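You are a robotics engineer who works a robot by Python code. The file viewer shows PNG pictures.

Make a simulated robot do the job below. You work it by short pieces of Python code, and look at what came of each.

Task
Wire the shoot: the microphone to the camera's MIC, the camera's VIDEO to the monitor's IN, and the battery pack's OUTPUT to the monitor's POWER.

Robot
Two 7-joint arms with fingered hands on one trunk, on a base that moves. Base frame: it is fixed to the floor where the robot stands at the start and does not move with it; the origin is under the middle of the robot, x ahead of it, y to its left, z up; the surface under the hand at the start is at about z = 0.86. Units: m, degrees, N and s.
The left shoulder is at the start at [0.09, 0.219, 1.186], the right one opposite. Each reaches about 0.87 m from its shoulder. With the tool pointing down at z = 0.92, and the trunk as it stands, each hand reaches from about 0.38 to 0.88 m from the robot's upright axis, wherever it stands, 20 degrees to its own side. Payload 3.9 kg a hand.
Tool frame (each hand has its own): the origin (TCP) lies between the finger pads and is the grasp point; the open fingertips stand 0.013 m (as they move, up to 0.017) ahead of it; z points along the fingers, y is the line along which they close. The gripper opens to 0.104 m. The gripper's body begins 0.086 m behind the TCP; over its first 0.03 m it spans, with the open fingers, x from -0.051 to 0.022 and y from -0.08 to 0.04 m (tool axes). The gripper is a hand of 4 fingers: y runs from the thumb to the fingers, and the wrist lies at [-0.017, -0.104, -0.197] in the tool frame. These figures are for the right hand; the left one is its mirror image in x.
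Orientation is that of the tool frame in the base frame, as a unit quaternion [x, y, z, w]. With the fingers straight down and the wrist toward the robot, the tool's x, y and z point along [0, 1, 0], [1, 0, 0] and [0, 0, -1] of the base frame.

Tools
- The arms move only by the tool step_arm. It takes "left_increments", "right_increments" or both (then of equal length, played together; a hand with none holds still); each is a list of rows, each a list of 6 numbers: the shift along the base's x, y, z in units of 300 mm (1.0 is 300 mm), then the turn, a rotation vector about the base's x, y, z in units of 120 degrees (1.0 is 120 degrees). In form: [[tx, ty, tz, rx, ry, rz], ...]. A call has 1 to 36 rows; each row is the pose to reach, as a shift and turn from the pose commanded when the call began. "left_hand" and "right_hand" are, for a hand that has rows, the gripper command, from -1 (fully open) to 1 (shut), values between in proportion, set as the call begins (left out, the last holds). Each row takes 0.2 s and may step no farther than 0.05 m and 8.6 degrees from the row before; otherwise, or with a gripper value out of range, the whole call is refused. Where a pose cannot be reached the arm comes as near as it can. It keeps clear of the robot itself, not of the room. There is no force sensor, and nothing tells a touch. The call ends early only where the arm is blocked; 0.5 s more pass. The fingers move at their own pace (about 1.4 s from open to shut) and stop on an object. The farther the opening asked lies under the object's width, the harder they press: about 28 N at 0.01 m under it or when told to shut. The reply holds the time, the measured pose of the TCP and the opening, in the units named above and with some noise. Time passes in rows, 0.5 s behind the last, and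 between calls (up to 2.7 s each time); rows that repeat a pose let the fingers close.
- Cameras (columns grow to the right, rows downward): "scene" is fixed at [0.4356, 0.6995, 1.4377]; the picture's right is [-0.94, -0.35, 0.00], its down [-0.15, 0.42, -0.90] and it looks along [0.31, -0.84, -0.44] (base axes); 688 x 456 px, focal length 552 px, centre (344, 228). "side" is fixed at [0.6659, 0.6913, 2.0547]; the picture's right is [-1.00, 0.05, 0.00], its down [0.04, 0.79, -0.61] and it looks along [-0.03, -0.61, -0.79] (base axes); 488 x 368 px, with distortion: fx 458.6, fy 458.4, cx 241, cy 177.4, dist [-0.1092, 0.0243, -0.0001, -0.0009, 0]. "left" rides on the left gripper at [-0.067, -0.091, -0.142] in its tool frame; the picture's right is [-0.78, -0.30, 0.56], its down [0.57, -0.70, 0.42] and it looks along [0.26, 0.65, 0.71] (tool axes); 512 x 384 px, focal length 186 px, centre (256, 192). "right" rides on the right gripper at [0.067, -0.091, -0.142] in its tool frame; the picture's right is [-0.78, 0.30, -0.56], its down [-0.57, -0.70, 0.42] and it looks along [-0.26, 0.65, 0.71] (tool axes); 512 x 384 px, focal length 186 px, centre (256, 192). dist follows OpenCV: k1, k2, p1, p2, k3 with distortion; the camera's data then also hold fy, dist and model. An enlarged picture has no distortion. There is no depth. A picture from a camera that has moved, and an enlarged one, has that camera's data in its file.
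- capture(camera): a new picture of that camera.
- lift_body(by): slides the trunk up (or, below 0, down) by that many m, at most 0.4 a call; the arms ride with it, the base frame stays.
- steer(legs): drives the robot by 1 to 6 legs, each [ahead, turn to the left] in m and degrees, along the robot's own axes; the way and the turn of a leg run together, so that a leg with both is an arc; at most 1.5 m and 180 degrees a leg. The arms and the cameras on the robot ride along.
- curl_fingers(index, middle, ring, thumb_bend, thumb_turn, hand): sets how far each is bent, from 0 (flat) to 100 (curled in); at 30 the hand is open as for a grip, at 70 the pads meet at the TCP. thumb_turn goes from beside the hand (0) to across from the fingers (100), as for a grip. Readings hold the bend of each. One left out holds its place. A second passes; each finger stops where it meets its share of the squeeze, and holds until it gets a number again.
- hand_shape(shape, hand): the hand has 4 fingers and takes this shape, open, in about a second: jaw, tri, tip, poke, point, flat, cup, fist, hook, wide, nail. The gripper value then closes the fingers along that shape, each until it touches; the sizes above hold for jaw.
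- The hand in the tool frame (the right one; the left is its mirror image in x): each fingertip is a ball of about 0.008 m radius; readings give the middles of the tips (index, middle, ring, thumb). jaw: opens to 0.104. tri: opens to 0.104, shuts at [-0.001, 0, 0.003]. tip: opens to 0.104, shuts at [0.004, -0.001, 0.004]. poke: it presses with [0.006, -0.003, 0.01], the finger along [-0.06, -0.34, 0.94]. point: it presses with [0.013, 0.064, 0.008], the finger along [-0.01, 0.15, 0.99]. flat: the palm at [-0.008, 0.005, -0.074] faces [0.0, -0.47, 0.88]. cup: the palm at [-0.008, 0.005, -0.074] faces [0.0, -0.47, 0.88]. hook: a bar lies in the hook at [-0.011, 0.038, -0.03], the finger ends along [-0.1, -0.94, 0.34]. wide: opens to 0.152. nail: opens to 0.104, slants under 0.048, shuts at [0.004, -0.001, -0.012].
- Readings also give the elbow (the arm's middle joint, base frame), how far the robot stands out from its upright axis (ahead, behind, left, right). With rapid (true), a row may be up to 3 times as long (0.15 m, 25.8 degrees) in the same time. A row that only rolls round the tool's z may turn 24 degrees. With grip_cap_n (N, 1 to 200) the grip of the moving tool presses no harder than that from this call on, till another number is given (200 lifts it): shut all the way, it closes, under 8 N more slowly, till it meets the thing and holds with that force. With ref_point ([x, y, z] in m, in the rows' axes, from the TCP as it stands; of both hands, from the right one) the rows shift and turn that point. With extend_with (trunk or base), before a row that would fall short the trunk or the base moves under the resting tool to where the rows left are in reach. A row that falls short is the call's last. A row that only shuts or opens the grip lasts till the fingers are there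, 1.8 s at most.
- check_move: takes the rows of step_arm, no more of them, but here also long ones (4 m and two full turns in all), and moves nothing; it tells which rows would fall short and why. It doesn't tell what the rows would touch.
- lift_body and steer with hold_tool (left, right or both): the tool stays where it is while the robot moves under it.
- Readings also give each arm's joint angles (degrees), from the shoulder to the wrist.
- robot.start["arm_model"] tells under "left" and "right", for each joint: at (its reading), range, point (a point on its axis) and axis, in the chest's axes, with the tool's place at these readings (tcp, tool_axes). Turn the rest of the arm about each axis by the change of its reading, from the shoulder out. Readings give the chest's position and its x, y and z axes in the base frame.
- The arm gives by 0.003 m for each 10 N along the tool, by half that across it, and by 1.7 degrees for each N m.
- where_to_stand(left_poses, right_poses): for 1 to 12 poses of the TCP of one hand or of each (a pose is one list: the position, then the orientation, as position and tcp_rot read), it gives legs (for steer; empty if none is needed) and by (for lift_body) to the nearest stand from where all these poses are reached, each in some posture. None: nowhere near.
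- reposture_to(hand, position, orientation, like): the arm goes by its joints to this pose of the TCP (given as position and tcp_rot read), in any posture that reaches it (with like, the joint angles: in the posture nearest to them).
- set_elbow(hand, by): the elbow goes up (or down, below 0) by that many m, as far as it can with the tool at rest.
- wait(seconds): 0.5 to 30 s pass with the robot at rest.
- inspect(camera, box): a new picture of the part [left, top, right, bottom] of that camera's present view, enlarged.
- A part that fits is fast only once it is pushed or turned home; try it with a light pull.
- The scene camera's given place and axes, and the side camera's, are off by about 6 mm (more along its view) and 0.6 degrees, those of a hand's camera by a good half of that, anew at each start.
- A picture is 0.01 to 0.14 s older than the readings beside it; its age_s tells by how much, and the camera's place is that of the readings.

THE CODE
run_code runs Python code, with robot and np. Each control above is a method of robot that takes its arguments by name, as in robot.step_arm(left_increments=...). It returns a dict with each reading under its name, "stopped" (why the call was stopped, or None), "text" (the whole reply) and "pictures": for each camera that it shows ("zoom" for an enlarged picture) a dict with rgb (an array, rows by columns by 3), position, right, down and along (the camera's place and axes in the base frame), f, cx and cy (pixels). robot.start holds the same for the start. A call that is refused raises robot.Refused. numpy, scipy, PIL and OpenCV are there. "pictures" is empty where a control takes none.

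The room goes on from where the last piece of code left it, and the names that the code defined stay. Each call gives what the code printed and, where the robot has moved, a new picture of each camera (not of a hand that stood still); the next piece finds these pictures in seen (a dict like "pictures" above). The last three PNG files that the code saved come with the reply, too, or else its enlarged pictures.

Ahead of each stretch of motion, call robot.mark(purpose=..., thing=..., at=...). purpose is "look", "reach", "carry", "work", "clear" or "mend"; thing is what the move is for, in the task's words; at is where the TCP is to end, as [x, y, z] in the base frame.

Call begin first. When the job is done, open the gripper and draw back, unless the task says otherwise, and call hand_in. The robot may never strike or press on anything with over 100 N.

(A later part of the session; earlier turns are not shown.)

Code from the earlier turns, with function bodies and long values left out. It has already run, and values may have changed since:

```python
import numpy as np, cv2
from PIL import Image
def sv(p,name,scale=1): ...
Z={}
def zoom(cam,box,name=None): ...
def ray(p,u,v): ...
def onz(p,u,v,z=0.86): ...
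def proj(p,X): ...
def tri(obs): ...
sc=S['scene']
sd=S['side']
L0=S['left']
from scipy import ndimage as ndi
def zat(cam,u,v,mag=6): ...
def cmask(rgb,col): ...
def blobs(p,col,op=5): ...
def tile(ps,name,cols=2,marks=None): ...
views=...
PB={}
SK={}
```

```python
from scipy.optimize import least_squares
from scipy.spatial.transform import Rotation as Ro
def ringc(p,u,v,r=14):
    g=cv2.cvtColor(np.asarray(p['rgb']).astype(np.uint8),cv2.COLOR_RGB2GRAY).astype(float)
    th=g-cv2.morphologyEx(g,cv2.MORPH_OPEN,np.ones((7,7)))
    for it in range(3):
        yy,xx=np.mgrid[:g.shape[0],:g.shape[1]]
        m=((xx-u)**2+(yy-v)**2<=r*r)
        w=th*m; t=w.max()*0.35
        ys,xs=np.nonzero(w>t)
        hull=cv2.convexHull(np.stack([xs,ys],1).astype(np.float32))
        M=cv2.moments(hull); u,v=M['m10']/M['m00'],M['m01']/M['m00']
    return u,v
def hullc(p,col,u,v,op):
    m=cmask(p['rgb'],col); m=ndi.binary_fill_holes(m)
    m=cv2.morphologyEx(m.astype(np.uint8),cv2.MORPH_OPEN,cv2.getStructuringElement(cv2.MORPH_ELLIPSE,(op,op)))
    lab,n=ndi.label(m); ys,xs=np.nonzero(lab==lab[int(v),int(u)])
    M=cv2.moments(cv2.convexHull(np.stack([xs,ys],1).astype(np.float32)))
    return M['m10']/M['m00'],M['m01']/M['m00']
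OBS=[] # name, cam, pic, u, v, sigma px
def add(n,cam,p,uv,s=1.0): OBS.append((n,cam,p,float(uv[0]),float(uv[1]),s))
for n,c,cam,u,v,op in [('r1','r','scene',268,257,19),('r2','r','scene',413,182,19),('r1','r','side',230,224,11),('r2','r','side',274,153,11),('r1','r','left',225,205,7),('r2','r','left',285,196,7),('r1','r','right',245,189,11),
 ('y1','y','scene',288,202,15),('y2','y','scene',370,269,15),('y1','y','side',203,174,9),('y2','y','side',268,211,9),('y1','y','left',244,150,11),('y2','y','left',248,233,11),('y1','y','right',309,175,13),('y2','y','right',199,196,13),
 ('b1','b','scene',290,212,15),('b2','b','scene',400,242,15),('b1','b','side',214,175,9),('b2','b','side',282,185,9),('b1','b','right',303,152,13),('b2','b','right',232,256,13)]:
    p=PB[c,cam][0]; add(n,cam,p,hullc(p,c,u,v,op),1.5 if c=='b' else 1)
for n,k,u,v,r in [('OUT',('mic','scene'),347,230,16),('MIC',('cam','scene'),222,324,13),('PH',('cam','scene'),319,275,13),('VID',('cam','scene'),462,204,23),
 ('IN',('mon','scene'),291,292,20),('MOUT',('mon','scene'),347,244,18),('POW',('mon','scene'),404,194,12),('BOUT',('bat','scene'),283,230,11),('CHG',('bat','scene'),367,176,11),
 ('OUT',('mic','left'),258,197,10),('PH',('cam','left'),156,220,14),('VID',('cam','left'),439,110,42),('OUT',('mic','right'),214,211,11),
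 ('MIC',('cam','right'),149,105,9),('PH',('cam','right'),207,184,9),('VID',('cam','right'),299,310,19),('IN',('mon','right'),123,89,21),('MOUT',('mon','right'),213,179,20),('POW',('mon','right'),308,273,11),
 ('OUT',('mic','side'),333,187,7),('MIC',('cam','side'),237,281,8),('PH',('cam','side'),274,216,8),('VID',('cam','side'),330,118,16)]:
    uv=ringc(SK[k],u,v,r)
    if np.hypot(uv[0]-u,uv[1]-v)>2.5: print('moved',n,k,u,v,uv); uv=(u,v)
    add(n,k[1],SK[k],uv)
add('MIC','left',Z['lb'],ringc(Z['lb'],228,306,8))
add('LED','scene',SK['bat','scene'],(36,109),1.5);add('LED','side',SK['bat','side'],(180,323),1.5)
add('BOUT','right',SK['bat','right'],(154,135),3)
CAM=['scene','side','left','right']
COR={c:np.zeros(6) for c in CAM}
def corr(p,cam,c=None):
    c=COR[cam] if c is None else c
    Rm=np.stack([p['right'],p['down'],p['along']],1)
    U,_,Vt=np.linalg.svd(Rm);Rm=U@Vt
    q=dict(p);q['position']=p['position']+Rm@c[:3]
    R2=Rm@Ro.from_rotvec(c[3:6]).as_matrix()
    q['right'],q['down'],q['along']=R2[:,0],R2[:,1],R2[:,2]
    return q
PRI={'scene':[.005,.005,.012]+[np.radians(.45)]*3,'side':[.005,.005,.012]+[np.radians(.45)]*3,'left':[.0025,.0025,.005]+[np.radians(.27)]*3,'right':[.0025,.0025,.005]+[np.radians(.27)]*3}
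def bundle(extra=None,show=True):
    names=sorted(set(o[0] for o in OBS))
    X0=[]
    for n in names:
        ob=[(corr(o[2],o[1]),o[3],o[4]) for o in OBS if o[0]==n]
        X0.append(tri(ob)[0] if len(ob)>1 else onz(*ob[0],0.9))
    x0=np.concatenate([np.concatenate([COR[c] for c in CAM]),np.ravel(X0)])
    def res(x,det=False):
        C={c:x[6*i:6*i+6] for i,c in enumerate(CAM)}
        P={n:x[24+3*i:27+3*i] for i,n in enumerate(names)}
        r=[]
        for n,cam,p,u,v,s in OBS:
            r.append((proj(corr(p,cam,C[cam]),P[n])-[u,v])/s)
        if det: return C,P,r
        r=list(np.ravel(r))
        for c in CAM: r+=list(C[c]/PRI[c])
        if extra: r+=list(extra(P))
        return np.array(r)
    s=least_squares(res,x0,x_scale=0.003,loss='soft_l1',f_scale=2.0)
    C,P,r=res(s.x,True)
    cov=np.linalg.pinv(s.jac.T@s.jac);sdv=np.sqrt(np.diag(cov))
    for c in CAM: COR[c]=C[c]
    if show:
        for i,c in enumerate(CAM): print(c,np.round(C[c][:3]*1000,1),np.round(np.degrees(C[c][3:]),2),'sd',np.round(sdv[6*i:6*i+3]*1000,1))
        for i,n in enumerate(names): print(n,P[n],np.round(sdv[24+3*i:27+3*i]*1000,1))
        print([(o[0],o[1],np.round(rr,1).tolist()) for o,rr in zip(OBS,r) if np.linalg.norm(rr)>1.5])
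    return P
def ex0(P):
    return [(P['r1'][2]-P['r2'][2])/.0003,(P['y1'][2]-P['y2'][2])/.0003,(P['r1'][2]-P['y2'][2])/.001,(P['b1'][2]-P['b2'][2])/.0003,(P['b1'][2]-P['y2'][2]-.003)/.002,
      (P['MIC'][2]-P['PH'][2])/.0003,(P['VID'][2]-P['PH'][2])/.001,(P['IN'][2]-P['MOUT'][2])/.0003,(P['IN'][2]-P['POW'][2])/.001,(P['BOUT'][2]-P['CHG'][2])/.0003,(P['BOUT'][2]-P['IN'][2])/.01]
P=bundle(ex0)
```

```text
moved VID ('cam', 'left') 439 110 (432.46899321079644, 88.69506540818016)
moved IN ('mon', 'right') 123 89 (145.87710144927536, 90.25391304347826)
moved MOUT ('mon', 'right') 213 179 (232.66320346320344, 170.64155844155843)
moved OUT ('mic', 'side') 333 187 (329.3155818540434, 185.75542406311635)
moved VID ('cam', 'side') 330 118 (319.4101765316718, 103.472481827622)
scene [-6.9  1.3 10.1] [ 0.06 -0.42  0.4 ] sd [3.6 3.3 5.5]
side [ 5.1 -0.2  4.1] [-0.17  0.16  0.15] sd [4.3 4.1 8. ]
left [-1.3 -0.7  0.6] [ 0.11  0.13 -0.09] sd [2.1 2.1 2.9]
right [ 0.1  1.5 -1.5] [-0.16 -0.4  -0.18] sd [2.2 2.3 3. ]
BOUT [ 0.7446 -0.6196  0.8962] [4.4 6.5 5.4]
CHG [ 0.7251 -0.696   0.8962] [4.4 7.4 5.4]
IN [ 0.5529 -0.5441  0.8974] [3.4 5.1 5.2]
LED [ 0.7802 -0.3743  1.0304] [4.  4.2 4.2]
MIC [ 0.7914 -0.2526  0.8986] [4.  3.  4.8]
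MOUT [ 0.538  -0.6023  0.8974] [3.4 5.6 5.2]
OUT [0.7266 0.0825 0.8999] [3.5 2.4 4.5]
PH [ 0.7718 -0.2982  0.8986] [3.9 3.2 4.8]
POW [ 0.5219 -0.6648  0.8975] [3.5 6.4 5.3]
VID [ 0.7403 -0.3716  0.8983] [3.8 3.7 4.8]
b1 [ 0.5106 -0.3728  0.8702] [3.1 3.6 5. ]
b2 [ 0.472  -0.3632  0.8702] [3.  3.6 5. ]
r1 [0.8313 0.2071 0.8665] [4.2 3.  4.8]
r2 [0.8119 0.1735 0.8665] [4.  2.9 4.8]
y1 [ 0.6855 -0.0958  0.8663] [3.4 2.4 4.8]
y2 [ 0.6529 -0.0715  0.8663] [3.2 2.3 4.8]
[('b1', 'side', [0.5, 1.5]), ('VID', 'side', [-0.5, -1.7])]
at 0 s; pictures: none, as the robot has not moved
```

```python
def cz(p,cam,u,v,z): return onz(corr(p,cam),u,v,z)
def ctri(ob): return tri([(corr(p,c),u,v) for p,c,u,v in ob])
ZT=0.860
print('mon FL bot',cz(SK['mon','scene'],'scene',247,409,ZT),cz(SK['mon','side'],'side',324,296,ZT))
print('mon FR bot',cz(SK['mon','scene'],'scene',422,249,ZT),cz(SK['mon','right'],'right',303,307,ZT))
print('mon BL bot',cz(SK['bat','scene'],'scene',311,382,ZT),cz(SK['bat','side'],'side',315,323,ZT))
print('mon BL top',ctri([(SK['bat','scene'],'scene',314,219),(SK['bat','side'],'side',309,232)]))
print('mon BR top',cz(SK['bat','side'],'side',380,38,0.93))
print('mon FL top',ctri([(SK['mon','scene'],'scene',263,240),(SK['mon','right'],'right',127,40)]))
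print('bat FL bot',cz(SK['bat','scene'],'scene',235,338,ZT),cz(SK['bat','side'],'side',251,291,ZT))
print('bat FR bot',cz(SK['bat','side'],'side',309,140,ZT))
print('bat FL top',ctri([(SK['bat','scene'],'scene',241,104),(SK['bat','side'],'side',240,160)]))
print('bat FR top',ctri([(SK['bat','scene'],'scene',407,6),(SK['bat','side'],'side',298,4)]))
print('bat BL top',cz(SK['bat','side'],'side',0,128,0.99))
print('cam FL bot',cz(SK['cam','scene'],'scene',165,447,ZT),'FR',cz(SK['cam','scene'],'scene',551,245,ZT))
print('cam FL top',ctri([(SK['cam','scene'],'scene',165,264),(SK['cam','side'],'side',211,279),(SK['cam','right'],'right',147,32)]))
print('cam FR top',ctri([(SK['cam','scene'],'scene',556,74),(SK['cam','side'],'side',361,9)]))
print('cam body corner',ctri([(SK['cam','scene'],'scene',172,76),(SK['cam','side'],'side',168,140)]))
print('mic FL top',ctri([(SK['mic','scene'],'scene',168,250),(SK['mic','side'],'side',289,273),(SK['mic','left'],'left',108,207)]))
print('mic FR top',ctri([(SK['mic','scene'],'scene',488,5),(SK['mic','side'],'side',359,41),(SK['mic','left'],'left',376,110),(SK['mic','right'],'right',333,276)]))
print('mic FL bot',cz(SK['mic','left'],'left',163,266,ZT),'FR',cz(SK['mic','left'],'left',411,181,ZT))
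print('mic pole',ctri([(SK['mic','scene'],'scene',107,8),(SK['mic','side'],'side',164,119),(SK['mic','left'],'left',195,33),(SK['mic','right'],'right',423,104)]))
print('screen bot FL',cz(SK['bat','scene'],'scene',510,210,0.95),cz(SK['bat','scene'],'scene',459,203,0.95))
print('screen top FL',ctri([(sc,'scene',453,122),(SK['bat','right'],'right',330,212)]))
print('mic rear end',ctri([(sc,'scene',249,282),(SK['mic','side'],'side',114,121)]))
print('mic foam end',ctri([(sc,'scene',308,218),(sd,'side',181,194)]))
print('edge',cz(sc,'scene',400,456,ZT),cz(sc,'scene',622,190,ZT))
for a,b in [('MIC','VID'),('IN','POW'),('BOUT','CHG')]:
    d=P[a]-P[b];print(a,b,np.degrees(np.arctan2(d[1],d[0]))-90,np.linalg.norm(d))
# plugs: tips and boots
for n,c,cam,pts in [('r1','r','side',[(281,251),(259,238),(203,210),(188,204)]),('r2','r','side',[(326,180),(303,168),(247,140),(233,133)]),
  ('y1','y','left',[(178,156),(204,153),(284,146),(314,143)]),('y2','y','left',[(181,239),(207,236),(290,231),(320,229)]),
  ('b1','b','side',[(208,213),(219,152)]),('b2','b','side',[(276,223),(287,163)])]:
    Q=[cz(PB[c,cam][0],cam,u,v,P[n][2]) for u,v in pts]
    d=Q[0]-Q[-1];d/=np.linalg.norm(d)
    print(n,np.degrees(np.arctan2(d[1],d[0])),[round(float((q-P[n])@d)*1000,1) for q in Q])
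```

```text
mon FL bot [ 0.5618 -0.5115  0.86  ] [ 0.5627 -0.509   0.86  ]
mon FR bot [ 0.5133 -0.6973  0.86  ] [ 0.5139 -0.7022  0.86  ]
mon BL bot [ 0.7128 -0.5462  0.86  ] [ 0.7151 -0.5473  0.86  ]
mon BL top (array([ 0.7155, -0.5524,  0.9304]), [0.001191608792642645, 0.0011916087926425749])
mon BR top [ 0.6663 -0.7358  0.93  ]
mon FL top (array([ 0.5631, -0.5163,  0.9299]), [9.93931725375849e-05, 9.939317253752404e-05])
bat FL bot [ 0.7541 -0.58    0.86  ] [ 0.7552 -0.5785  0.86  ]
bat FR bot [ 0.7168 -0.7211  0.86  ]
bat FL top (array([ 0.7545, -0.5782,  0.9667]), [0.0011166092258596343, 0.0011166092258598223])
bat FR top (array([ 0.7173, -0.7251,  0.9674]), [0.00012622921382474513, 0.00012622921382499515])
bat BL top [ 0.8945 -0.5887  0.99  ]
cam FL bot [ 0.8041 -0.2293  0.86  ] FR [ 0.719  -0.4245  0.86  ]
cam FL top (array([ 0.8023, -0.2286,  0.9314]), [0.0005149320769396949, 0.0011517988966178452, 0.0009250324763736664])
cam FR top (array([ 0.7195, -0.4225,  0.9326]), [3.7231410337087595e-05, 3.723141033723583e-05])
cam body corner (array([ 0.8223, -0.2911,  0.9717]), [0.0012034291797494816, 0.001203429179749456])
mic FL top (array([0.7456, 0.1419, 0.9337]), [0.00032247620719378734, 0.0011237959867858747, 0.0013503051823843817])
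mic FR top (array([0.7112, 0.0222, 0.9323]), [0.00033894890449841626, 0.0005829926202205425, 0.000639085499983062, 0.0006182501600129551])
mic FL bot [0.7476 0.1418 0.86  ] FR [0.7118 0.0212 0.86  ]
mic pole (array([0.8034, 0.06  , 0.9341]), [0.0006223699698094939, 0.0008531249120521796, 0.00033073080889835954, 0.0007194504327930609])
screen bot FL [ 0.6352 -0.5371  0.95  ] [ 0.6556 -0.538   0.95  ]
screen top FL (array([ 0.6409, -0.5275,  1.0941]), [0.003844365519335065, 0.0038443655193352564])
mic rear end (array([0.8155, 0.1042, 1.0106]), [0.0008186187809831814, 0.000818618780983051])
mic foam end (array([ 0.7761, -0.0163,  1.0644]), [0.0019026313774568814, 0.0019026313774567107])
edge [0.5591 0.2002 0.86  ] [ 0.2312 -0.8571  0.86  ]
MIC VID -23.2422397434579 0.12952701978895362
IN POW -14.413916324779507 0.12460683805306864
BOUT CHG -14.32768552027727 0.07887755206805741
r1 150.18877928144886 [27.3, 15.0, -15.3, -23.2]
r2 149.69936458175306 [28.2, 15.5, -15.4, -23.2]
y1 53.43230665537019 [23.5, 14.0, -13.8, -23.7]
y2 54.48941647160991 [23.1, 13.9, -14.0, -23.6]
b1 77.15527162018434 [27.9, -20.6]
b2 76.16407624857406 [28.2, -19.3]
at 0 s; pictures: none, as the robot has not moved
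```

```python
p=zoom('scene',[360,20,570,200],'a')
p=zoom('right',[200,130,380,320],'b')
p=zoom('side',[240,120,380,240],'c')
print(robot.start['text'])
help(robot.check_move)
```

```text
time_s: 0.0
left_position: [0.5265, 0.1535, 1.2358]
left_tcp_rot: [0.707, 0.707, 0.0, -0.001]
left_opening: 0.1037
left_shape: jaw
left_bend: [30.0, 30.0, 30.0, 30.0, 98.0]
left_fingertips: [[-0.0127, 0.0595, 0.0024], [0.0103, 0.0597, 0.0039], [0.0348, 0.0604, 0.0008], [-0.0002, -0.06, 0.0018]]
left_joint angles: [72.5, 60.7, -26.5, 120.4, 72.7, -110.9, 62.1]
left_elbow: [0.3048, 0.4139, 1.2023]
right_position: [0.5478, -0.2595, 1.222]
right_tcp_rot: [0.707, 0.707, 0.001, 0.0]
right_opening: 0.1033
right_shape: jaw
right_bend: [30.0, 30.0, 30.0, 30.0, 98.0]
right_fingertips: [[0.0124, 0.0585, 0.0033], [-0.0111, 0.0598, 0.0038], [-0.035, 0.0593, -0.0001], [0.0003, -0.0606, 0.0002]]
right_joint angles: [70.7, 82.9, -30.5, 96.1, -96.8, 91.9, -150.7]
right_elbow: [0.2238, -0.4704, 1.2445]
trunk travel left (down, up): [-0.625, 0.315]
robot x, y, heading: [-0.0004, -0.0007, 0.1]
stands out: [0.625, 0.235, 0.488, 0.541]
chest position: [0.0012, -0.0001, 1.1718]
chest axes: [[1.0, 0.0, -0.0002], [0.0, 1.0, 0.0], [0.0002, 0.0, 1.0]]
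Help on function call in module __main__:

call(**given)
at 0 s; pictures: a.png, b.png, c.png
```

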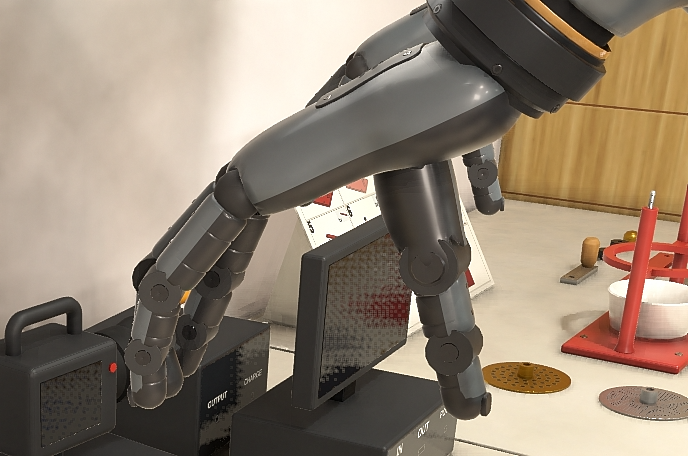

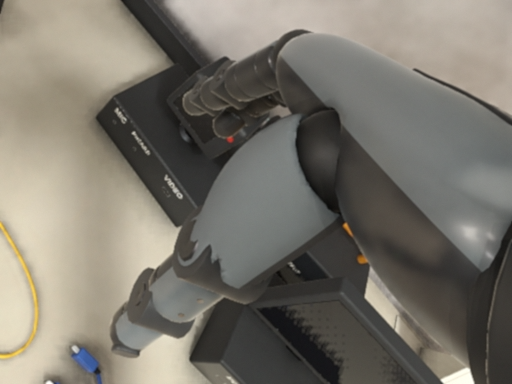

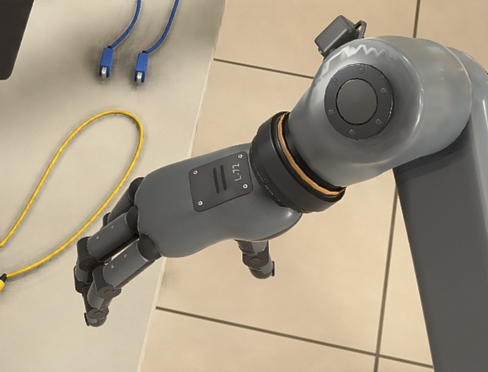

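```python
AM=robot.start['arm_model']
def fk(h,q,full=False):
    m=AM[h];Rm=np.eye(3);t=np.zeros(3);pts=[];axs=[]
    for i in range(7):
        a=np.array(m['axis'][i]);a=a/np.linalg.norm(a);p=np.array(m['point'][i])
        pts.append(Rm@p+t);axs.append(Rm@a)
        Ri=Ro.from_rotvec(a*np.radians(q[i]-m['at'][i])).as_matrix()
        t=Rm@(p-Ri@p)+t;Rm=Rm@Ri
    T=np.array(m['tool_axes']).T;U,_,Vt=np.linalg.svd(T);T=U@Vt
    pos=Rm@np.array(m['tcp'])+t
    if full: return pos,Rm@T,np.array(pts),np.array(axs)
    return pos,Rm@T
def ik(h,pos,Rt,q0,iters=60):
    q=np.array(q0,float);rg=np.array(AM[h]['range']);mid=rg.mean(1);half=(rg[:,1]-rg[:,0])/2
    for it in range(iters):
        p,Rm,pts,axs=fk(h,q,True)
        e=np.r_[pos-p,0.3*Ro.from_matrix(Rt@Rm.T).as_rotvec()]
        J=np.r_[np.cross(axs,p-pts).T,0.3*axs.T]
        Ji=J.T@np.linalg.inv(J@J.T+1e-4*np.eye(6))
        x=(q-mid)/half
        g=-0.15*x**5 if it<iters-6 else 0*x
        dq=Ji@e+(np.eye(7)-Ji@J)@g
        n=np.abs(dq).max()
        if n>0.3:dq*=0.3/n
        q=np.clip(q+np.degrees(dq),rg[:,0],rg[:,1])
    p,Rm=fk(h,q)
    err=np.linalg.norm(pos-p)+0.3*np.linalg.norm(Ro.from_matrix(Rt@Rm.T).as_rotvec())
    return q,err,np.minimum(q-rg[:,0],rg[:,1]-q).min()
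def Rz(d): return Ro.from_euler('z',d,degrees=True).as_matrix()
def Rax(a,d): a=np.array(a,float);return Ro.from_rotvec(a/np.linalg.norm(a)*np.radians(d)).as_matrix()
def dirv(y): return np.array([np.cos(np.radians(y)),np.sin(np.radians(y)),0])
def toolR(h,yaw,pitch=0,roll=0):
    # plug axis yaw; index side forward; pitch>0 leans the hand back; roll about the plug axis
    a=dirv(yaw);x=a if h=='right' else -a;z=np.array([0,0,-1.]);y=np.cross(z,x)
    Rm=np.stack([x,y,z],1)
    Rm=Rax(np.cross(a,[0,0,1]),pitch)@Rm
    return Rax(a,roll)@Rm
def tochest(pos,Rt,st):
    x,y,hd,lift=st;Rb=Rz(hd)
    return Rb.T@(np.array(pos)-[x,y,1.1718+lift]),Rb.T@Rt
def path(h,keys,st,q0,n=8):
    out=[];q=np.array(q0,float)
    for k in range(len(keys)):
        nm,p1,y1,pi1=keys[k]
        if k==0: seq=[(np.array(p1),y1,pi1)]
        else:
            _,p0,y0,pi0=keys[k-1];seq=[(np.array(p0)+(np.array(p1)-np.array(p0))*s,y0+(y1-y0)*s,pi0+(pi1-pi0)*s) for s in np.linspace(0,1,n+1)[1:]]
        worst=999;we=0
        for p,y,pi in seq:
            q,e,m=ik(h,*tochest(p,toolR(h,y,pi),st),q,25);worst=min(worst,m);we=max(we,e)
        out.append((nm,np.round(q).astype(int).tolist(),round(worst),round(we,3)))
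    return out
def ins(n,yaw): return P[n]-dirv(yaw)*0.025
kl=[('start',[0.65,0.1,1.15],-90-17,0),('r2',P['r2'],-210,10),('OUT',ins('OUT',-16),-16,10),('r1',P['r1'],-210,10),('MIC',ins('MIC',-23),-23,10)]
kr=[('start',[0.6,-0.4,1.15],90-17,0),('b1',P['b1'],77,10),('VID',ins('VID',-23),-23,10),('b2',P['b2'],77,10),('IN',ins('IN',-14),-14,10),('y1',P['y1'],54,10),('BOUT',ins('BOUT',-14),-14,0),('POW',ins('POW',-14),-14,10)]
for st in [(0.168,-0.025,-17,0.0),(0.168,-0.025,-17,0.12),(0.2,0.0,-17,0.12)]:
    print(st)
    for r in path('left',kl,st,AM['left']['at']):print('  L',r)
    for r in path('right',kr,st,AM['right']['at']):print('  R',r)
print('legs',cz(L0,'left',345,276,0),cz(L0,'left',328,280,0),cz(sc,'scene',616,305,0))
print('base outline',[cz(sd,'side',u,v,0.25) for u,v in [(325,300),(335,268),(340,345),(375,262)]])
```

```text
(0.168, -0.025, -17, 0.0)
  L ('start', [4, 92, 31, 144, 89, -88, 57], 0, np.float64(0.006))
  L ('r2', [54, 58, -46, 57, 111, -101, -92], 3, np.float64(0.0))
  L ('OUT', [48, 68, -64, 131, 51, -115, 163], 0, np.float64(0.009))
  L ('r1', [60, 53, -50, 40, 109, -105, -102], 8, np.float64(0.0))
  L ('MIC', [70, -1, -60, 52, 30, -114, 143], 1, np.float64(0.0))
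  R ('start', [68, 91, -39, 110, -94, 80, -141], 31, np.float64(0.0))
  R ('b1', [33, 103, -54, 130, -121, 33, -120], 13, np.float64(0.0))
  R ('VID', [96, 37, -105, 67, -97, 92, -33], 14, np.float64(0.0))
  R ('b2', [56, 110, -80, 139, -129, 30, -112], 5, np.float64(0.0))
  R ('IN', [61, 89, -72, 112, -123, 89, -48], 5, np.float64(0.0))
  R ('y1', [102, 26, -103, 93, -118, 66, -57], 26, np.float64(0.0))
  R ('BOUT', [84, 47, -98, 38, -104, 80, -82], 35, np.float64(0.0))
  R ('POW', [68, 100, -85, 101, -119, 72, -62], 35, np.float64(0.0))
(0.168, -0.025, -17, 0.12)
  L ('start', [-14, 82, 19, 144, 61, -78, 58], 0, np.float64(0.11))
  L ('r2', [56, 36, -40, 21, 93, -98, -112], 0, np.float64(0.027))
  L ('OUT', [170, 22, 7, 2, 162, -115, -172], 0, np.float64(1.946))
  L ('r1', [170, 36, 14, 2, 161, -115, -172], 0, np.float64(2.043))
  L ('MIC', [170, -9, -5, 2, 164, -115, -172], 0, np.float64(1.928))
  R ('start', [53, 91, -41, 117, -105, 67, -135], 27, np.float64(0.0))
  R ('b1', [21, 85, -54, 119, -144, 32, -114], 19, np.float64(0.0))
  R ('VID', [82, 28, -103, 55, -106, 85, -32], 10, np.float64(0.0))
  R ('b2', [27, 91, -66, 127, -156, 32, -99], 4, np.float64(0.0))
  R ('IN', [55, 77, -80, 102, -133, 81, -40], 8, np.float64(0.0))
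  R ('y1', [91, 14, -110, 81, -129, 61, -50], 30, np.float64(0.0))
  R ('BOUT', [71, 29, -94, 11, -107, 69, -87], 9, np.float64(0.0))
  R ('POW', [60, 87, -91, 91, -127, 63, -51], 33, np.float64(0.0))
(0.2, 0.0, -17, 0.12)
  L ('start', [-17, 84, 22, 144, 60, -80, 64], 0, np.float64(0.197))
  L ('r2', [43, 49, -44, 55, 103, -92, -95], 0, np.float64(0.114))
  L ('OUT', [-4, -6, -20, 105, -47, -103, 102], 12, np.float64(0.0))
  L ('r1', [48, 44, -41, 39, 98, -97, -105], 18, np.float64(0.0))
  L ('MIC', [70, -20, -73, 20, 37, -94, 145], 3, np.float64(0.0))
  R ('start', [40, 101, -32, 120, -99, 60, -139], 24, np.float64(0.0))
  R ('b1', [6, 89, -42, 120, -141, 26, -120], 17, np.float64(0.0))
  R ('VID', [81, 36, -103, 66, -108, 85, -29], 8, np.float64(0.0))
  R ('b2', [13, 96, -54, 128, -157, 26, -100], 2, np.float64(0.0))
  R ('IN', [40, 83, -65, 105, -136, 80, -45], 9, np.float64(0.0))
  R ('y1', [91, 20, -111, 91, -133, 63, -46], 24, np.float64(0.0))
  R ('BOUT', [71, 42, -96, 29, -107, 69, -81], 27, np.float64(0.0))
  R ('POW', [54, 91, -88, 92, -128, 59, -54], 36, np.float64(0.0))
legs [0.6603 0.2617 0.    ] [ 0.6831  0.3695 -0.    ] [ 0.0336 -1.6933  0.    ]
base outline [array([ 0.2695, -0.0218,  0.25  ]), array([ 0.2025, -0.1639,  0.25  ]), array([0.2399, 0.1685, 0.25  ]), array([ 0.0207, -0.1802,  0.25  ])]
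at 0 s; pictures: none, as the robot has not moved
```

```python
import time
_A={h:np.array([np.array(a)/np.linalg.norm(a) for a in AM[h]['axis']]) for h in AM}
_P={h:np.array(AM[h]['point']) for h in AM}
_K={h:np.array([[[0,-a[2],a[1]],[a[2],0,-a[0]],[-a[1],a[0],0]] for a in _A[h]]) for h in AM}
_K2={h:_K[h]@_K[h] for h in AM}
def _on(T):U,_,Vt=np.linalg.svd(T);return U@Vt
_T={h:_on(np.array(AM[h]['tool_axes']).T) for h in AM}
_at={h:np.array(AM[h]['at']) for h in AM}
def fk(h,q,full=False):
    d=np.radians(q-_at[h]);Rs=np.eye(3)+np.sin(d)[:,None,None]*_K[h]+(1-np.cos(d))[:,None,None]*_K2[h]
    Rm=np.eye(3);t=np.zeros(3);pts=np.zeros((7,3));axs=np.zeros((7,3))
    for i in range(7):
        p=_P[h][i];pts[i]=Rm@p+t;axs[i]=Rm@_A[h][i]
        Rm=Rm@Rs[i];t=pts[i]-Rm@p
    pos=Rm@AM[h]['tcp']+t
    if full: return pos,Rm@_T[h],pts,axs
    return pos,Rm@_T[h]
def rlog(M):
    w=np.array([M[2,1]-M[1,2],M[0,2]-M[2,0],M[1,0]-M[0,1]])/2;s=np.linalg.norm(w);c=(np.trace(M)-1)/2
    return w*(np.arctan2(s,c)/s) if s>1e-9 else w
def ik(h,pos,Rt,q0,iters=30):
    q=np.array(q0,float);rg=np.array(AM[h]['range'])
    for it in range(iters):
        p,Rm,pts,axs=fk(h,q,True)
        e=np.r_[pos-p,0.3*rlog(Rt@Rm.T)]
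        J=np.r_[np.cross(axs,p-pts).T,0.3*axs.T]
        Ji=J.T@np.linalg.inv(J@J.T+1e-4*np.eye(6))
        g=0.25*(np.exp(-(q-rg[:,0])/15)-np.exp(-(rg[:,1]-q)/15)) if it<iters-3 else 0*q
        dq=Ji@e+(np.eye(7)-Ji@J)@g
        n=np.abs(dq).max()
        if n>0.3:dq*=0.3/n
        q=np.clip(q+np.degrees(dq),rg[:,0],rg[:,1])
    p,Rm=fk(h,q)
    err=np.linalg.norm(pos-p)+0.3*np.linalg.norm(rlog(Rt@Rm.T))
    return q,err,np.minimum(q-rg[:,0],rg[:,1]-q).min()
def path(h,keys,st,q0,n=8,it=10):
    out=[];q=np.array(q0,float)
    for k in range(len(keys)):
        v1=np.r_[keys[k][1],keys[k][2:]]
        if k==0: seq=[v1]*3
        else:
            v0=np.r_[keys[k-1][1],keys[k-1][2:]];seq=[v0+(v1-v0)*s for s in np.linspace(0,1,n+1)[1:]]
        worst=999;we=0
        for v in seq:
            q,e,m=ik(h,*tochest(v[:3],toolR(h,*v[3:]),st),q,it);worst=min(worst,m);we=max(we,e)
        out.append((keys[k][0],np.round(q).astype(int).tolist(),int(worst),round(float(we),3)))
    return out
print(toolR('left',-16,0,30)@[0.017,-0.104,-0.197])
t0=time.time();res=[]
for x in (0.16,0.22):
  for y in (-0.12,-0.04,0.04):
    for hd in (-17,-35):
      for lf in (0,0.08):
        st=(x+0.31*y,y,hd,lf)
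        s0=Rz(hd)@np.array([0.5265,0.1535,0])+[st[0],st[1],1.2358+lf]
        kl=[('start',s0,-90+hd,0,0),('r2',P['r2'],-210,5,0),('OUT',ins('OUT',-16),-16,12,-35),('r1',P['r1'],-210,5,0),('MIC',ins('MIC',-23),-23,12,-35)]
        o=path('left',kl,st,AM['left']['at'])
        res.append((min(r[2] for r in o[1:])-1000*max(r[3] for r in o),st,o))
res.sort(key=lambda r:-r[0])
for r in res[:5]:
    print(r[0],r[1])
    for a in r[2]:print('   ',a)
print(time.time()-t0)
```

```text
[-0.0683 -0.1766  0.1186]
11.0 (0.1724, 0.04, -17, 0.08)
    ('start', [91, 78, -51, 122, 87, -93, 65], 14, 0.0)
    ('r2', [53, 53, -57, 58, 115, -85, -95], 16, 0.0)
    ('OUT', [32, 71, -55, 127, 54, -79, 161], 11, 0.0)
    ('r1', [55, 49, -55, 45, 112, -90, -102], 21, 0.0)
    ('MIC', [69, 10, -69, 60, 59, -80, 153], 18, 0.0)
10.0 (0.1476, -0.04, -17, 0)
    ('start', [91, 78, -51, 122, 87, -93, 65], 14, 0.0)
    ('r2', [59, 60, -56, 51, 118, -96, -100], 18, 0.0)
    ('OUT', [47, 95, -62, 132, 76, -68, 152], 12, 0.0)
    ('r1', [66, 48, -54, 22, 109, -105, -114], 10, 0.0)
    ('MIC', [78, 33, -77, 83, 75, -80, 157], 14, 0.0)
8.0 (0.1476, -0.04, -35, 0.08)
    ('start', [91, 78, -51, 122, 87, -93, 65], 14, 0.0)
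    ('r2', [40, 81, -65, 57, 138, -82, -112], 10, 0.0)
    ('OUT', [26, 117, -71, 136, 63, -39, 163], 8, 0.0)
    ('r1', [36, 72, -49, 40, 125, -93, -116], 13, 0.0)
    ('MIC', [46, 51, -56, 97, 56, -84, 160], 12, 0.0)
8.0 (0.1724, 0.04, -17, 0)
    ('start', [91, 78, -51, 122, 87, -93, 65], 14, 0.0)
    ('r2', [56, 61, -55, 68, 118, -88, -87], 18, 0.0)
    ('OUT', [47, 81, -59, 134, 69, -79, 163], 8, 0.0)
    ('r1', [58, 59, -54, 58, 117, -93, -93], 14, 0.0)
    ('MIC', [79, 17, -74, 69, 72, -83, 158], 14, 0.0)
7.0 (0.2076, -0.04, -17, 0.08)
    ('start', [91, 78, -51, 122, 87, -93, 65], 14, 0.0)
    ('r2', [45, 66, -55, 69, 119, -84, -98], 14, 0.0)
    ('OUT', [20, 90, -51, 137, 56, -66, 159], 7, 0.0)
    ('r1', [45, 61, -49, 58, 114, -91, -104], 12, 0.0)
    ('MIC', [53, 24, -61, 88, 48, -90, 157], 14, 0.0)
4.824299573898315
at 0 s; pictures: none, as the robot has not moved
```

```python
def arc(st,d,th):
    x,y,hd=st[:3];t=np.radians(th)
    c=d if abs(t)<1e-6 else 2*d/t*np.sin(t/2)
    v=dirv(hd+th/2)*c
    return (x+v[0],y+v[1],hd+th)
res=[]
for d in (0.14,0.17,0.20):
  for th in (-20,-12,-5,2):
      for lf in (0,0.06,0.12):
        st=arc((0,0,0),d,th)+(lf,);hd=st[2]
        s0=Rz(hd)@np.array([0.5265,0.1535,0])+[st[0],st[1],1.2358+lf]
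        kl=[('start',s0,-90+hd,0,0),('r2',P['r2'],-207,5,5),('OUT',ins('OUT',-16),-16,12,-35),('r1',P['r1'],-210,5,0),('MIC',ins('MIC',-23),-23,12,-35)]
        o=path('left',kl,st,AM['left']['at'])
        res.append((min(r[2] for r in o[1:])-1000*max(r[3] for r in o),(d,th,lf),o))
res.sort(key=lambda r:-r[0])
for r in res[:6]:
    print(r[0],r[1])
    for a in r[2]:print('   ',a)
```

```text
16.0 (0.2, -5, 0.06)
    ('start', [91, 78, -51, 122, 87, -93, 65], 14, 0.0)
    ('r2', [61, 41, -57, 48, 115, -92, -98], 17, 0.0)
    ('OUT', [41, 66, -61, 128, 57, -81, 156], 16, 0.0)
    ('r1', [65, 37, -61, 35, 111, -95, -107], 20, 0.0)
    ('MIC', [75, 6, -76, 65, 65, -79, 154], 17, 0.0)
14.0 (0.2, -12, 0.12)
    ('start', [91, 78, -51, 122, 87, -93, 65], 14, 0.0)
    ('r2', [52, 46, -55, 46, 115, -88, -105], 14, 0.0)
    ('OUT', [21, 68, -51, 126, 47, -76, 153], 17, 0.0)
    ('r1', [56, 41, -55, 32, 109, -92, -112], 22, 0.0)
    ('MIC', [57, 11, -66, 70, 47, -82, 153], 19, 0.0)
12.0 (0.17, -12, 0)
    ('start', [91, 78, -51, 122, 87, -93, 65], 14, 0.0)
    ('r2', [60, 54, -54, 52, 119, -96, -96], 18, 0.0)
    ('OUT', [49, 84, -61, 132, 71, -75, 155], 12, 0.0)
    ('r1', [65, 50, -57, 41, 114, -99, -103], 15, 0.0)
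    ('MIC', [80, 21, -76, 76, 73, -81, 157], 15, 0.0)
12.0 (0.2, -20, 0.12)
    ('start', [91, 78, -51, 122, 87, -93, 65], 14, 0.0)
    ('r2', [42, 61, -53, 55, 121, -85, -105], 12, 0.0)
    ('OUT', [10, 84, -46, 131, 50, -65, 158], 12, 0.0)
    ('r1', [43, 57, -48, 47, 111, -90, -109], 17, 0.0)
    ('MIC', [47, 22, -58, 83, 42, -87, 154], 18, 0.0)
11.0 (0.2, -5, 0)
    ('start', [91, 78, -51, 122, 87, -93, 65], 14, 0.0)
    ('r2', [63, 48, -56, 57, 118, -93, -92], 18, 0.0)
    ('OUT', [54, 73, -64, 132, 68, -80, 158], 11, 0.0)
    ('r1', [67, 46, -61, 48, 116, -96, -99], 16, 0.0)
    ('MIC', [85, 11, -80, 71, 76, -79, 157], 14, 0.0)
10.0 (0.14, -20, 0)
    ('start', [91, 78, -51, 122, 87, -93, 65], 14, 0.0)
    ('r2', [57, 59, -51, 45, 120, -98, -100], 16, 0.0)
    ('OUT', [42, 96, -57, 131, 76, -68, 153], 12, 0.0)
    ('r1', [64, 51, -51, 25, 109, -104, -112], 10, 0.0)
    ('MIC', [74, 33, -72, 80, 71, -83, 156], 16, 0.0)
at 0 s; pictures: none, as the robot has not moved
```

```python
LAST={}
def upd(r,show=True):
    global LAST
    LAST=r
    if show:
        print('t',r['time_s'],'stopped',r['stopped'],'base',r.get('robot x, y, heading'),'chest',r.get('chest position'))
        for h in ('left','right'):
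            print(h,r[h+'_position'],r[h+'_tcp_rot'],'open',r[h+'_opening'],'q',r[h+'_joint angles'])
    return r
def pose(h,r=None):
    r=r or LAST
    return np.array(r[h+'_position'],float),Ro.from_quat(r[h+'_tcp_rot']).as_matrix()
robot.mark(purpose='reach',thing='red microphone cable',at=[0.80,0.20,1.0])
r=upd(robot.steer(legs=[[0.2,-7]]))
r=upd(robot.lift_body(by=0.05))
r=upd(robot.hand_shape(shape='tip',hand='left'))
print(r['text'])
```

```text
t 5.8 stopped stopped in leg 1: the robot was blocked (the scanner: something stands in an arm's way); the commanded pose is now the measured one base [0.1231, -0.0049, -4.2] chest [0.1233, -0.0046, 1.1727]
left [0.6613, 0.1083, 1.2343] [0.734, 0.679, 0.0, 0.0] open 0.1037 q [72.5, 60.6, -26.5, 120.3, 72.6, -110.8, 62.1]
right [0.6501, -0.3052, 1.2207] [0.733, 0.68, 0.001, 0.0] open 0.1033 q [70.7, 82.9, -30.5, 96.1, -96.8, 91.9, -150.7]
t 6.9 stopped the arm was blocked; the commanded pose is now the measured one base [0.1229, -0.0049, -4.3] chest [0.1219, -0.0053, 1.2007]
left [0.66, 0.1056, 1.2702] [0.734, 0.679, 0.0, 0.0] open 0.1037 q [73.5, 60.7, -26.8, 119.6, 73.1, -110.9, 61.9]
right [0.6463, -0.3065, 1.2537] [0.734, 0.679, 0.002, 0.0] open 0.1036 q [71.0, 82.8, -30.3, 95.8, -96.8, 92.4, -150.9]
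t 7.8 stopped None base [0.1229, -0.0049, -4.3] chest [0.1218, -0.0054, 1.2007]
left [0.6597, 0.1054, 1.2704] [0.734, 0.679, 0.001, 0.0] open 0.0983 q [73.5, 60.7, -26.8, 119.6, 73.1, -110.9, 61.9]
right [0.6462, -0.3065, 1.2537] [0.734, 0.679, 0.001, 0.001] open 0.1036 q [71.1, 82.8, -30.4, 95.8, -96.9, 92.4, -150.9]
time_s: 7.8
left_position: [0.6597, 0.1054, 1.2704]
left_tcp_rot: [0.734, 0.679, 0.001, 0.0]
left_opening: 0.0983
left_shape: tip
left_bend: [32.0, 90.0, 92.0, 30.0, 98.0]
left_fingertips: [[-0.0118, 0.0581, 0.003], [0.0116, -0.003, -0.0411], [0.0299, -0.0076, -0.0487], [-0.0002, -0.06, 0.0018]]
left_joint angles: [73.5, 60.7, -26.8, 119.6, 73.1, -110.9, 61.9]
left_elbow: [0.4616, 0.3805, 1.2343]
right_position: [0.6462, -0.3065, 1.2537]
right_tcp_rot: [0.734, 0.679, 0.001, 0.001]
right_opening: 0.1036
right_shape: jaw
right_bend: [30.0, 30.0, 30.0, 30.0, 98.0]
right_fingertips: [[0.0124, 0.0585, 0.0033], [-0.0111, 0.0598, 0.0038], [-0.0352, 0.0599, -0.0002], [0.0003, -0.0606, 0.0002]]
right_joint angles: [71.1, 82.8, -30.4, 95.8, -96.9, 92.4, -150.9]
right_elbow: [0.3111, -0.491, 1.272]
trunk travel left (down, up): [-0.655, 0.285]
robot x, y, heading: [0.1229, -0.0049, -4.3]
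stands out: [0.622, 0.235, 0.486, 0.541]
chest position: [0.1218, -0.0054, 1.2007]
chest axes: [[0.9969, -0.0782, 0.0023], [0.0782, 0.9969, 0.0009], [-0.0024, -0.0008, 1.0]]
at 8 s; pictures: scene, right, left, side
```

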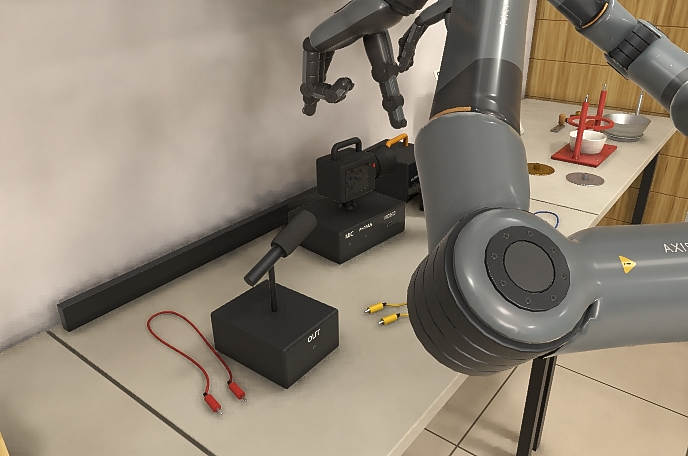

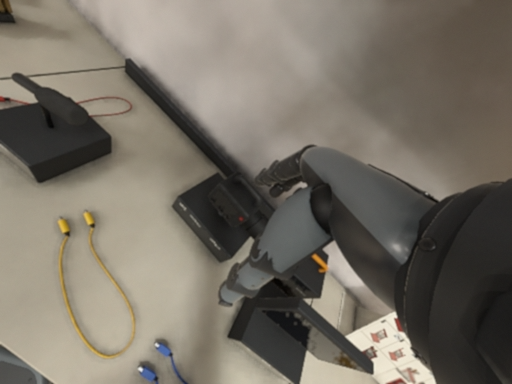

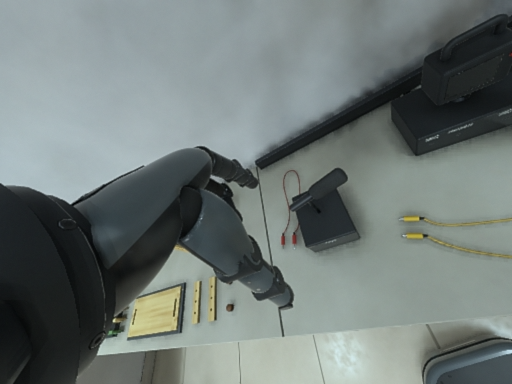

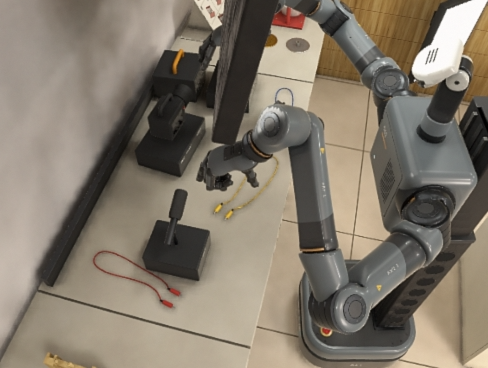

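```python
S1=dict(seen)
p=zoom('side',[180,0,360,200],'a')
p=zoom('side',[200,0,340,70],'b')
p=zoom('scene',[280,0,688,150],'c')
for h in ('left','right'):
    pos,Rm,pts,axs=fk(h,np.array(LAST[h+'_joint angles']),True)
    W=(Rz(-4.3)@pts.T).T+LAST['chest position']
    print(h,W[3:],proj(corr(sd,'side'),W[3:]))
```

```text
left [[0.4586 0.3809 1.2358]
 [0.4936 0.2989 1.3053]
 [0.556  0.1318 1.4656]
 [0.589  0.1293 1.4216]] [[340.7881 307.9559]
 [319.9023 251.0846]
 [281.7821 124.707 ]
 [262.0305 141.1534]]
right [[ 0.3094 -0.4909  1.2722]
 [ 0.3982 -0.4702  1.3389]
 [ 0.5423 -0.3141  1.4502]
 [ 0.5753 -0.3167  1.4063]] [[336.9501  13.2742]
 [310.7329  -2.6944]
 [266.0575  -7.1571]
 [251.7607   9.2604]]
at 8 s; pictures: a.png, b.png, c.png
```

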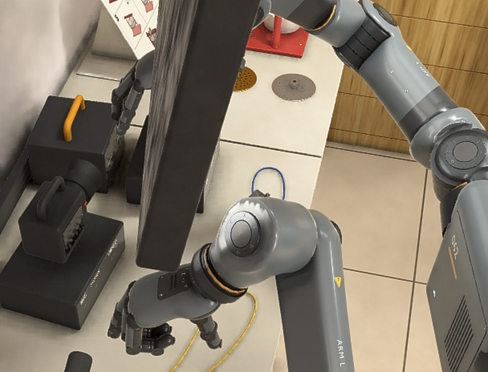

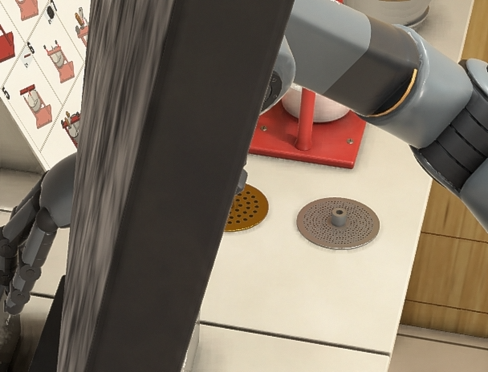

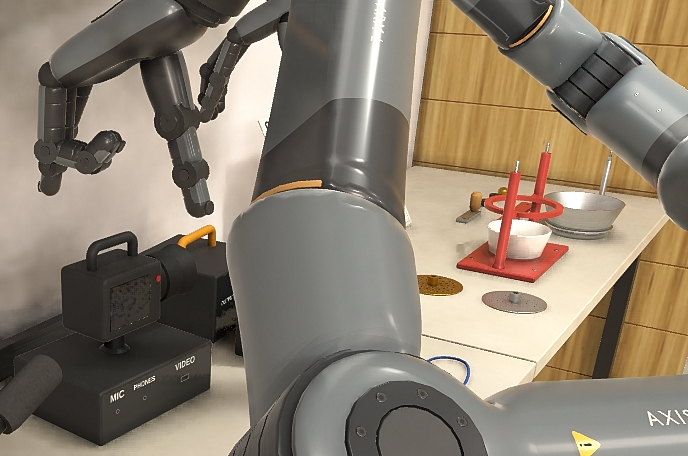

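```python
a=np.asarray(sd['rgb']).astype(int);b=np.asarray(S1['side']['rgb']).astype(int)
Image.fromarray(np.clip(np.abs(a-b)*4,0,255).astype(np.uint8)).resize((976,736)).save('a.png')
from scipy.interpolate import PchipInterpolator
CMD={h:pose(h) for h in ('left','right')}
def sync(h=None):
    for k in ([h] if h else ('left','right')): CMD[k]=pose(k)
def traj(h,wps,vmax=0.04,wmax=7.5,n=None,ease=True):
    p0,R0=CMD[h];Ps=[p0]+[np.array(w[0],float) for w in wps];Rs=[R0]
    for w in wps: Rs.append(Rs[-1] if w[1] is None else w[1])
    seg=[max(np.linalg.norm(Ps[i+1]-Ps[i])/(wps[i][2] if len(wps[i])>2 else vmax),np.degrees(np.linalg.norm(Ro.from_matrix(Rs[i+1]@Rs[i].T).as_rotvec()))/wmax,1e-3) for i in range(len(wps))]
    T=np.r_[0,np.cumsum(seg)]
    fp=PchipInterpolator(T,np.array(Ps)) if len(Ps)>2 else (lambda t:Ps[0]+(Ps[1]-Ps[0])*t/T[-1])
    def at(t):
        i=min(np.searchsorted(T,t,'right')-1,len(seg)-1);s=(t-T[i])/seg[i]
        return fp(t),Ro.from_rotvec(s*Ro.from_matrix(Rs[i+1]@Rs[i].T).as_rotvec()).as_matrix()@Rs[i]
    N=n or max(1,int(np.ceil(T[-1]+(1.5 if ease and T[-1]>2 else 0))))
    while True:
        w=np.ones(N)
        if ease and N>=4: w[0]=0.5;w[-1]=0.35;w[-2]=0.7
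        ts=np.cumsum(w)/w.sum()*T[-1]
        out=[at(min(t,T[-1])) for t in ts];prev=(p0,R0);ok=True
        for o in out:
            if np.linalg.norm(o[0]-prev[0])>0.049 or np.degrees(Ro.from_matrix(o[1]@prev[1].T).magnitude())>8.4: ok=False
            prev=o
        if ok: return out
        N+=1
def rows(h,tr):
    p0,R0=CMD[h]
    return [list(map(float,np.r_[(p-p0)/0.3,np.degrees(Ro.from_matrix(R@R0.T).as_rotvec())/120])) for p,R in tr]
def plan(left=None,right=None,**k):
    tr={h:traj(h,w,**k) for h,w in (('left',left),('right',right)) if w}
    N=max(len(t) for t in tr.values())
    for h in tr:
        if len(tr[h])<N: k2=dict(k);k2['n']=N;tr[h]=traj(h,left if h=='left' else right,**k2)
    return tr
def chk(tr):
    r=robot.check_move(**{h+'_increments':rows(h,t) for h,t in tr.items()});print(len(list(tr.values())[0]),'rows:',r['text']);return r
def run(tr,hold=0,show=True,**kw):
    tr={h:t+[t[-1]]*hold for h,t in tr.items()}
    r=robot.step_arm(**{h+'_increments':rows(h,t) for h,t in tr.items()},**kw)
    upd(r,False)
    if r['stopped']: sync();print('STOPPED',r['stopped'])
    else:
        for h,t in tr.items(): CMD[h]=t[-1]
    if show:
        for h in tr:
            p,R=pose(h);print('t',r['time_s'],h,p,'err mm',np.round((p-tr[h][-1][0])*1000,1),'deg',np.round(np.degrees(Ro.from_matrix(R@tr[h][-1][1].T).as_rotvec()),1),'open',r[h+'_opening'],'q',r[h+'_joint angles'],'elbow',r[h+'_elbow'],'chest z',r['chest position'][2])
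    return r
pl,Rl=CMD['left'];pr,Rr=CMD['right']
tr=plan(left=[(pl+[-0.005,0.01,-0.05],Rl),([0.69,0.27,1.08],toolR('left',-165,0,0))],right=[(pr+[-0.02,0,-0.05],Rr),([0.44,-0.36,1.12],toolR('right',80))])
chk(tr)
```

```text
13 rows: every row is in reach
left fingertips at the last pose, as now bent (base frame): [[0.695, 0.212, 1.076], [0.702, 0.276, 1.12], [0.719, 0.286, 1.128], [0.676, 0.329, 1.078]]
right fingertips at the last pose, as now bent (base frame): [[0.503, -0.358, 1.117], [0.5, -0.381, 1.116], [0.496, -0.405, 1.12], [0.384, -0.349, 1.119]]
at 8 s; pictures: scene, side, a.png
```

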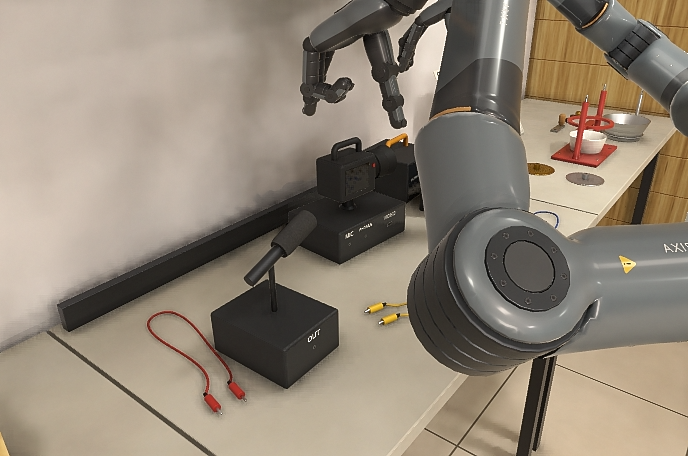

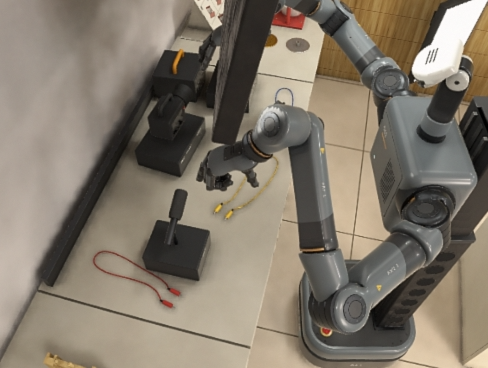

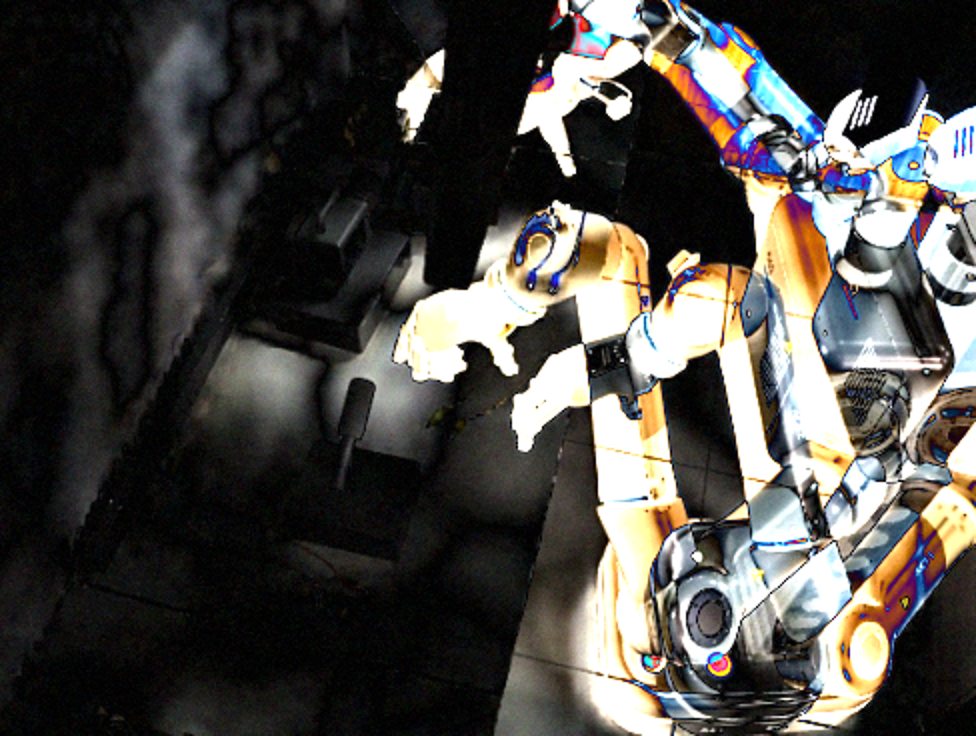

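```python
robot.mark(purpose='reach',thing='red microphone cable',at=[0.69,0.27,1.08])
r=run(tr,left_hand=0.45)
print(r['left_fingertips'],r['left_bend'],r['chest position'],r['chest axes'],r['robot x, y, heading'])
```

```text
t 11.6 left [0.6917 0.2705 1.0794] err mm [ 1.7  0.5 -0.6] deg [-0.   0.2 -0.1] open 0.0291 q [33.7, 72.4, -8.8, 100.9, 106.9, -88.0, -39.8] elbow [0.361, 0.4626, 1.16] chest z 1.203
t 11.6 right [ 0.4434 -0.3594  1.1194] err mm [ 3.4  0.6 -0.6] deg [ 0.   0.5 -0.1] open 0.1036 q [-19.8, 65.4, 56.0, 137.2, -100.0, 98.2, -153.5] elbow [0.1049, -0.4982, 1.107] chest z 1.203
[[-0.0098, 0.0211, 0.0041], [0.0108, -0.004, -0.0457], [0.0298, -0.0068, -0.0542], [-0.0006, -0.0233, 0.0031]] [60.0, 93.0, 95.0, 59.0, 100.0] [0.1242, -0.0046, 1.203] [[0.997, -0.078, -0.0002], [0.078, 0.997, 0.0], [0.0002, -0.0001, 1.0]] [0.123, -0.0049, -4.3]
at 12 s; pictures: scene, right, left, side
```

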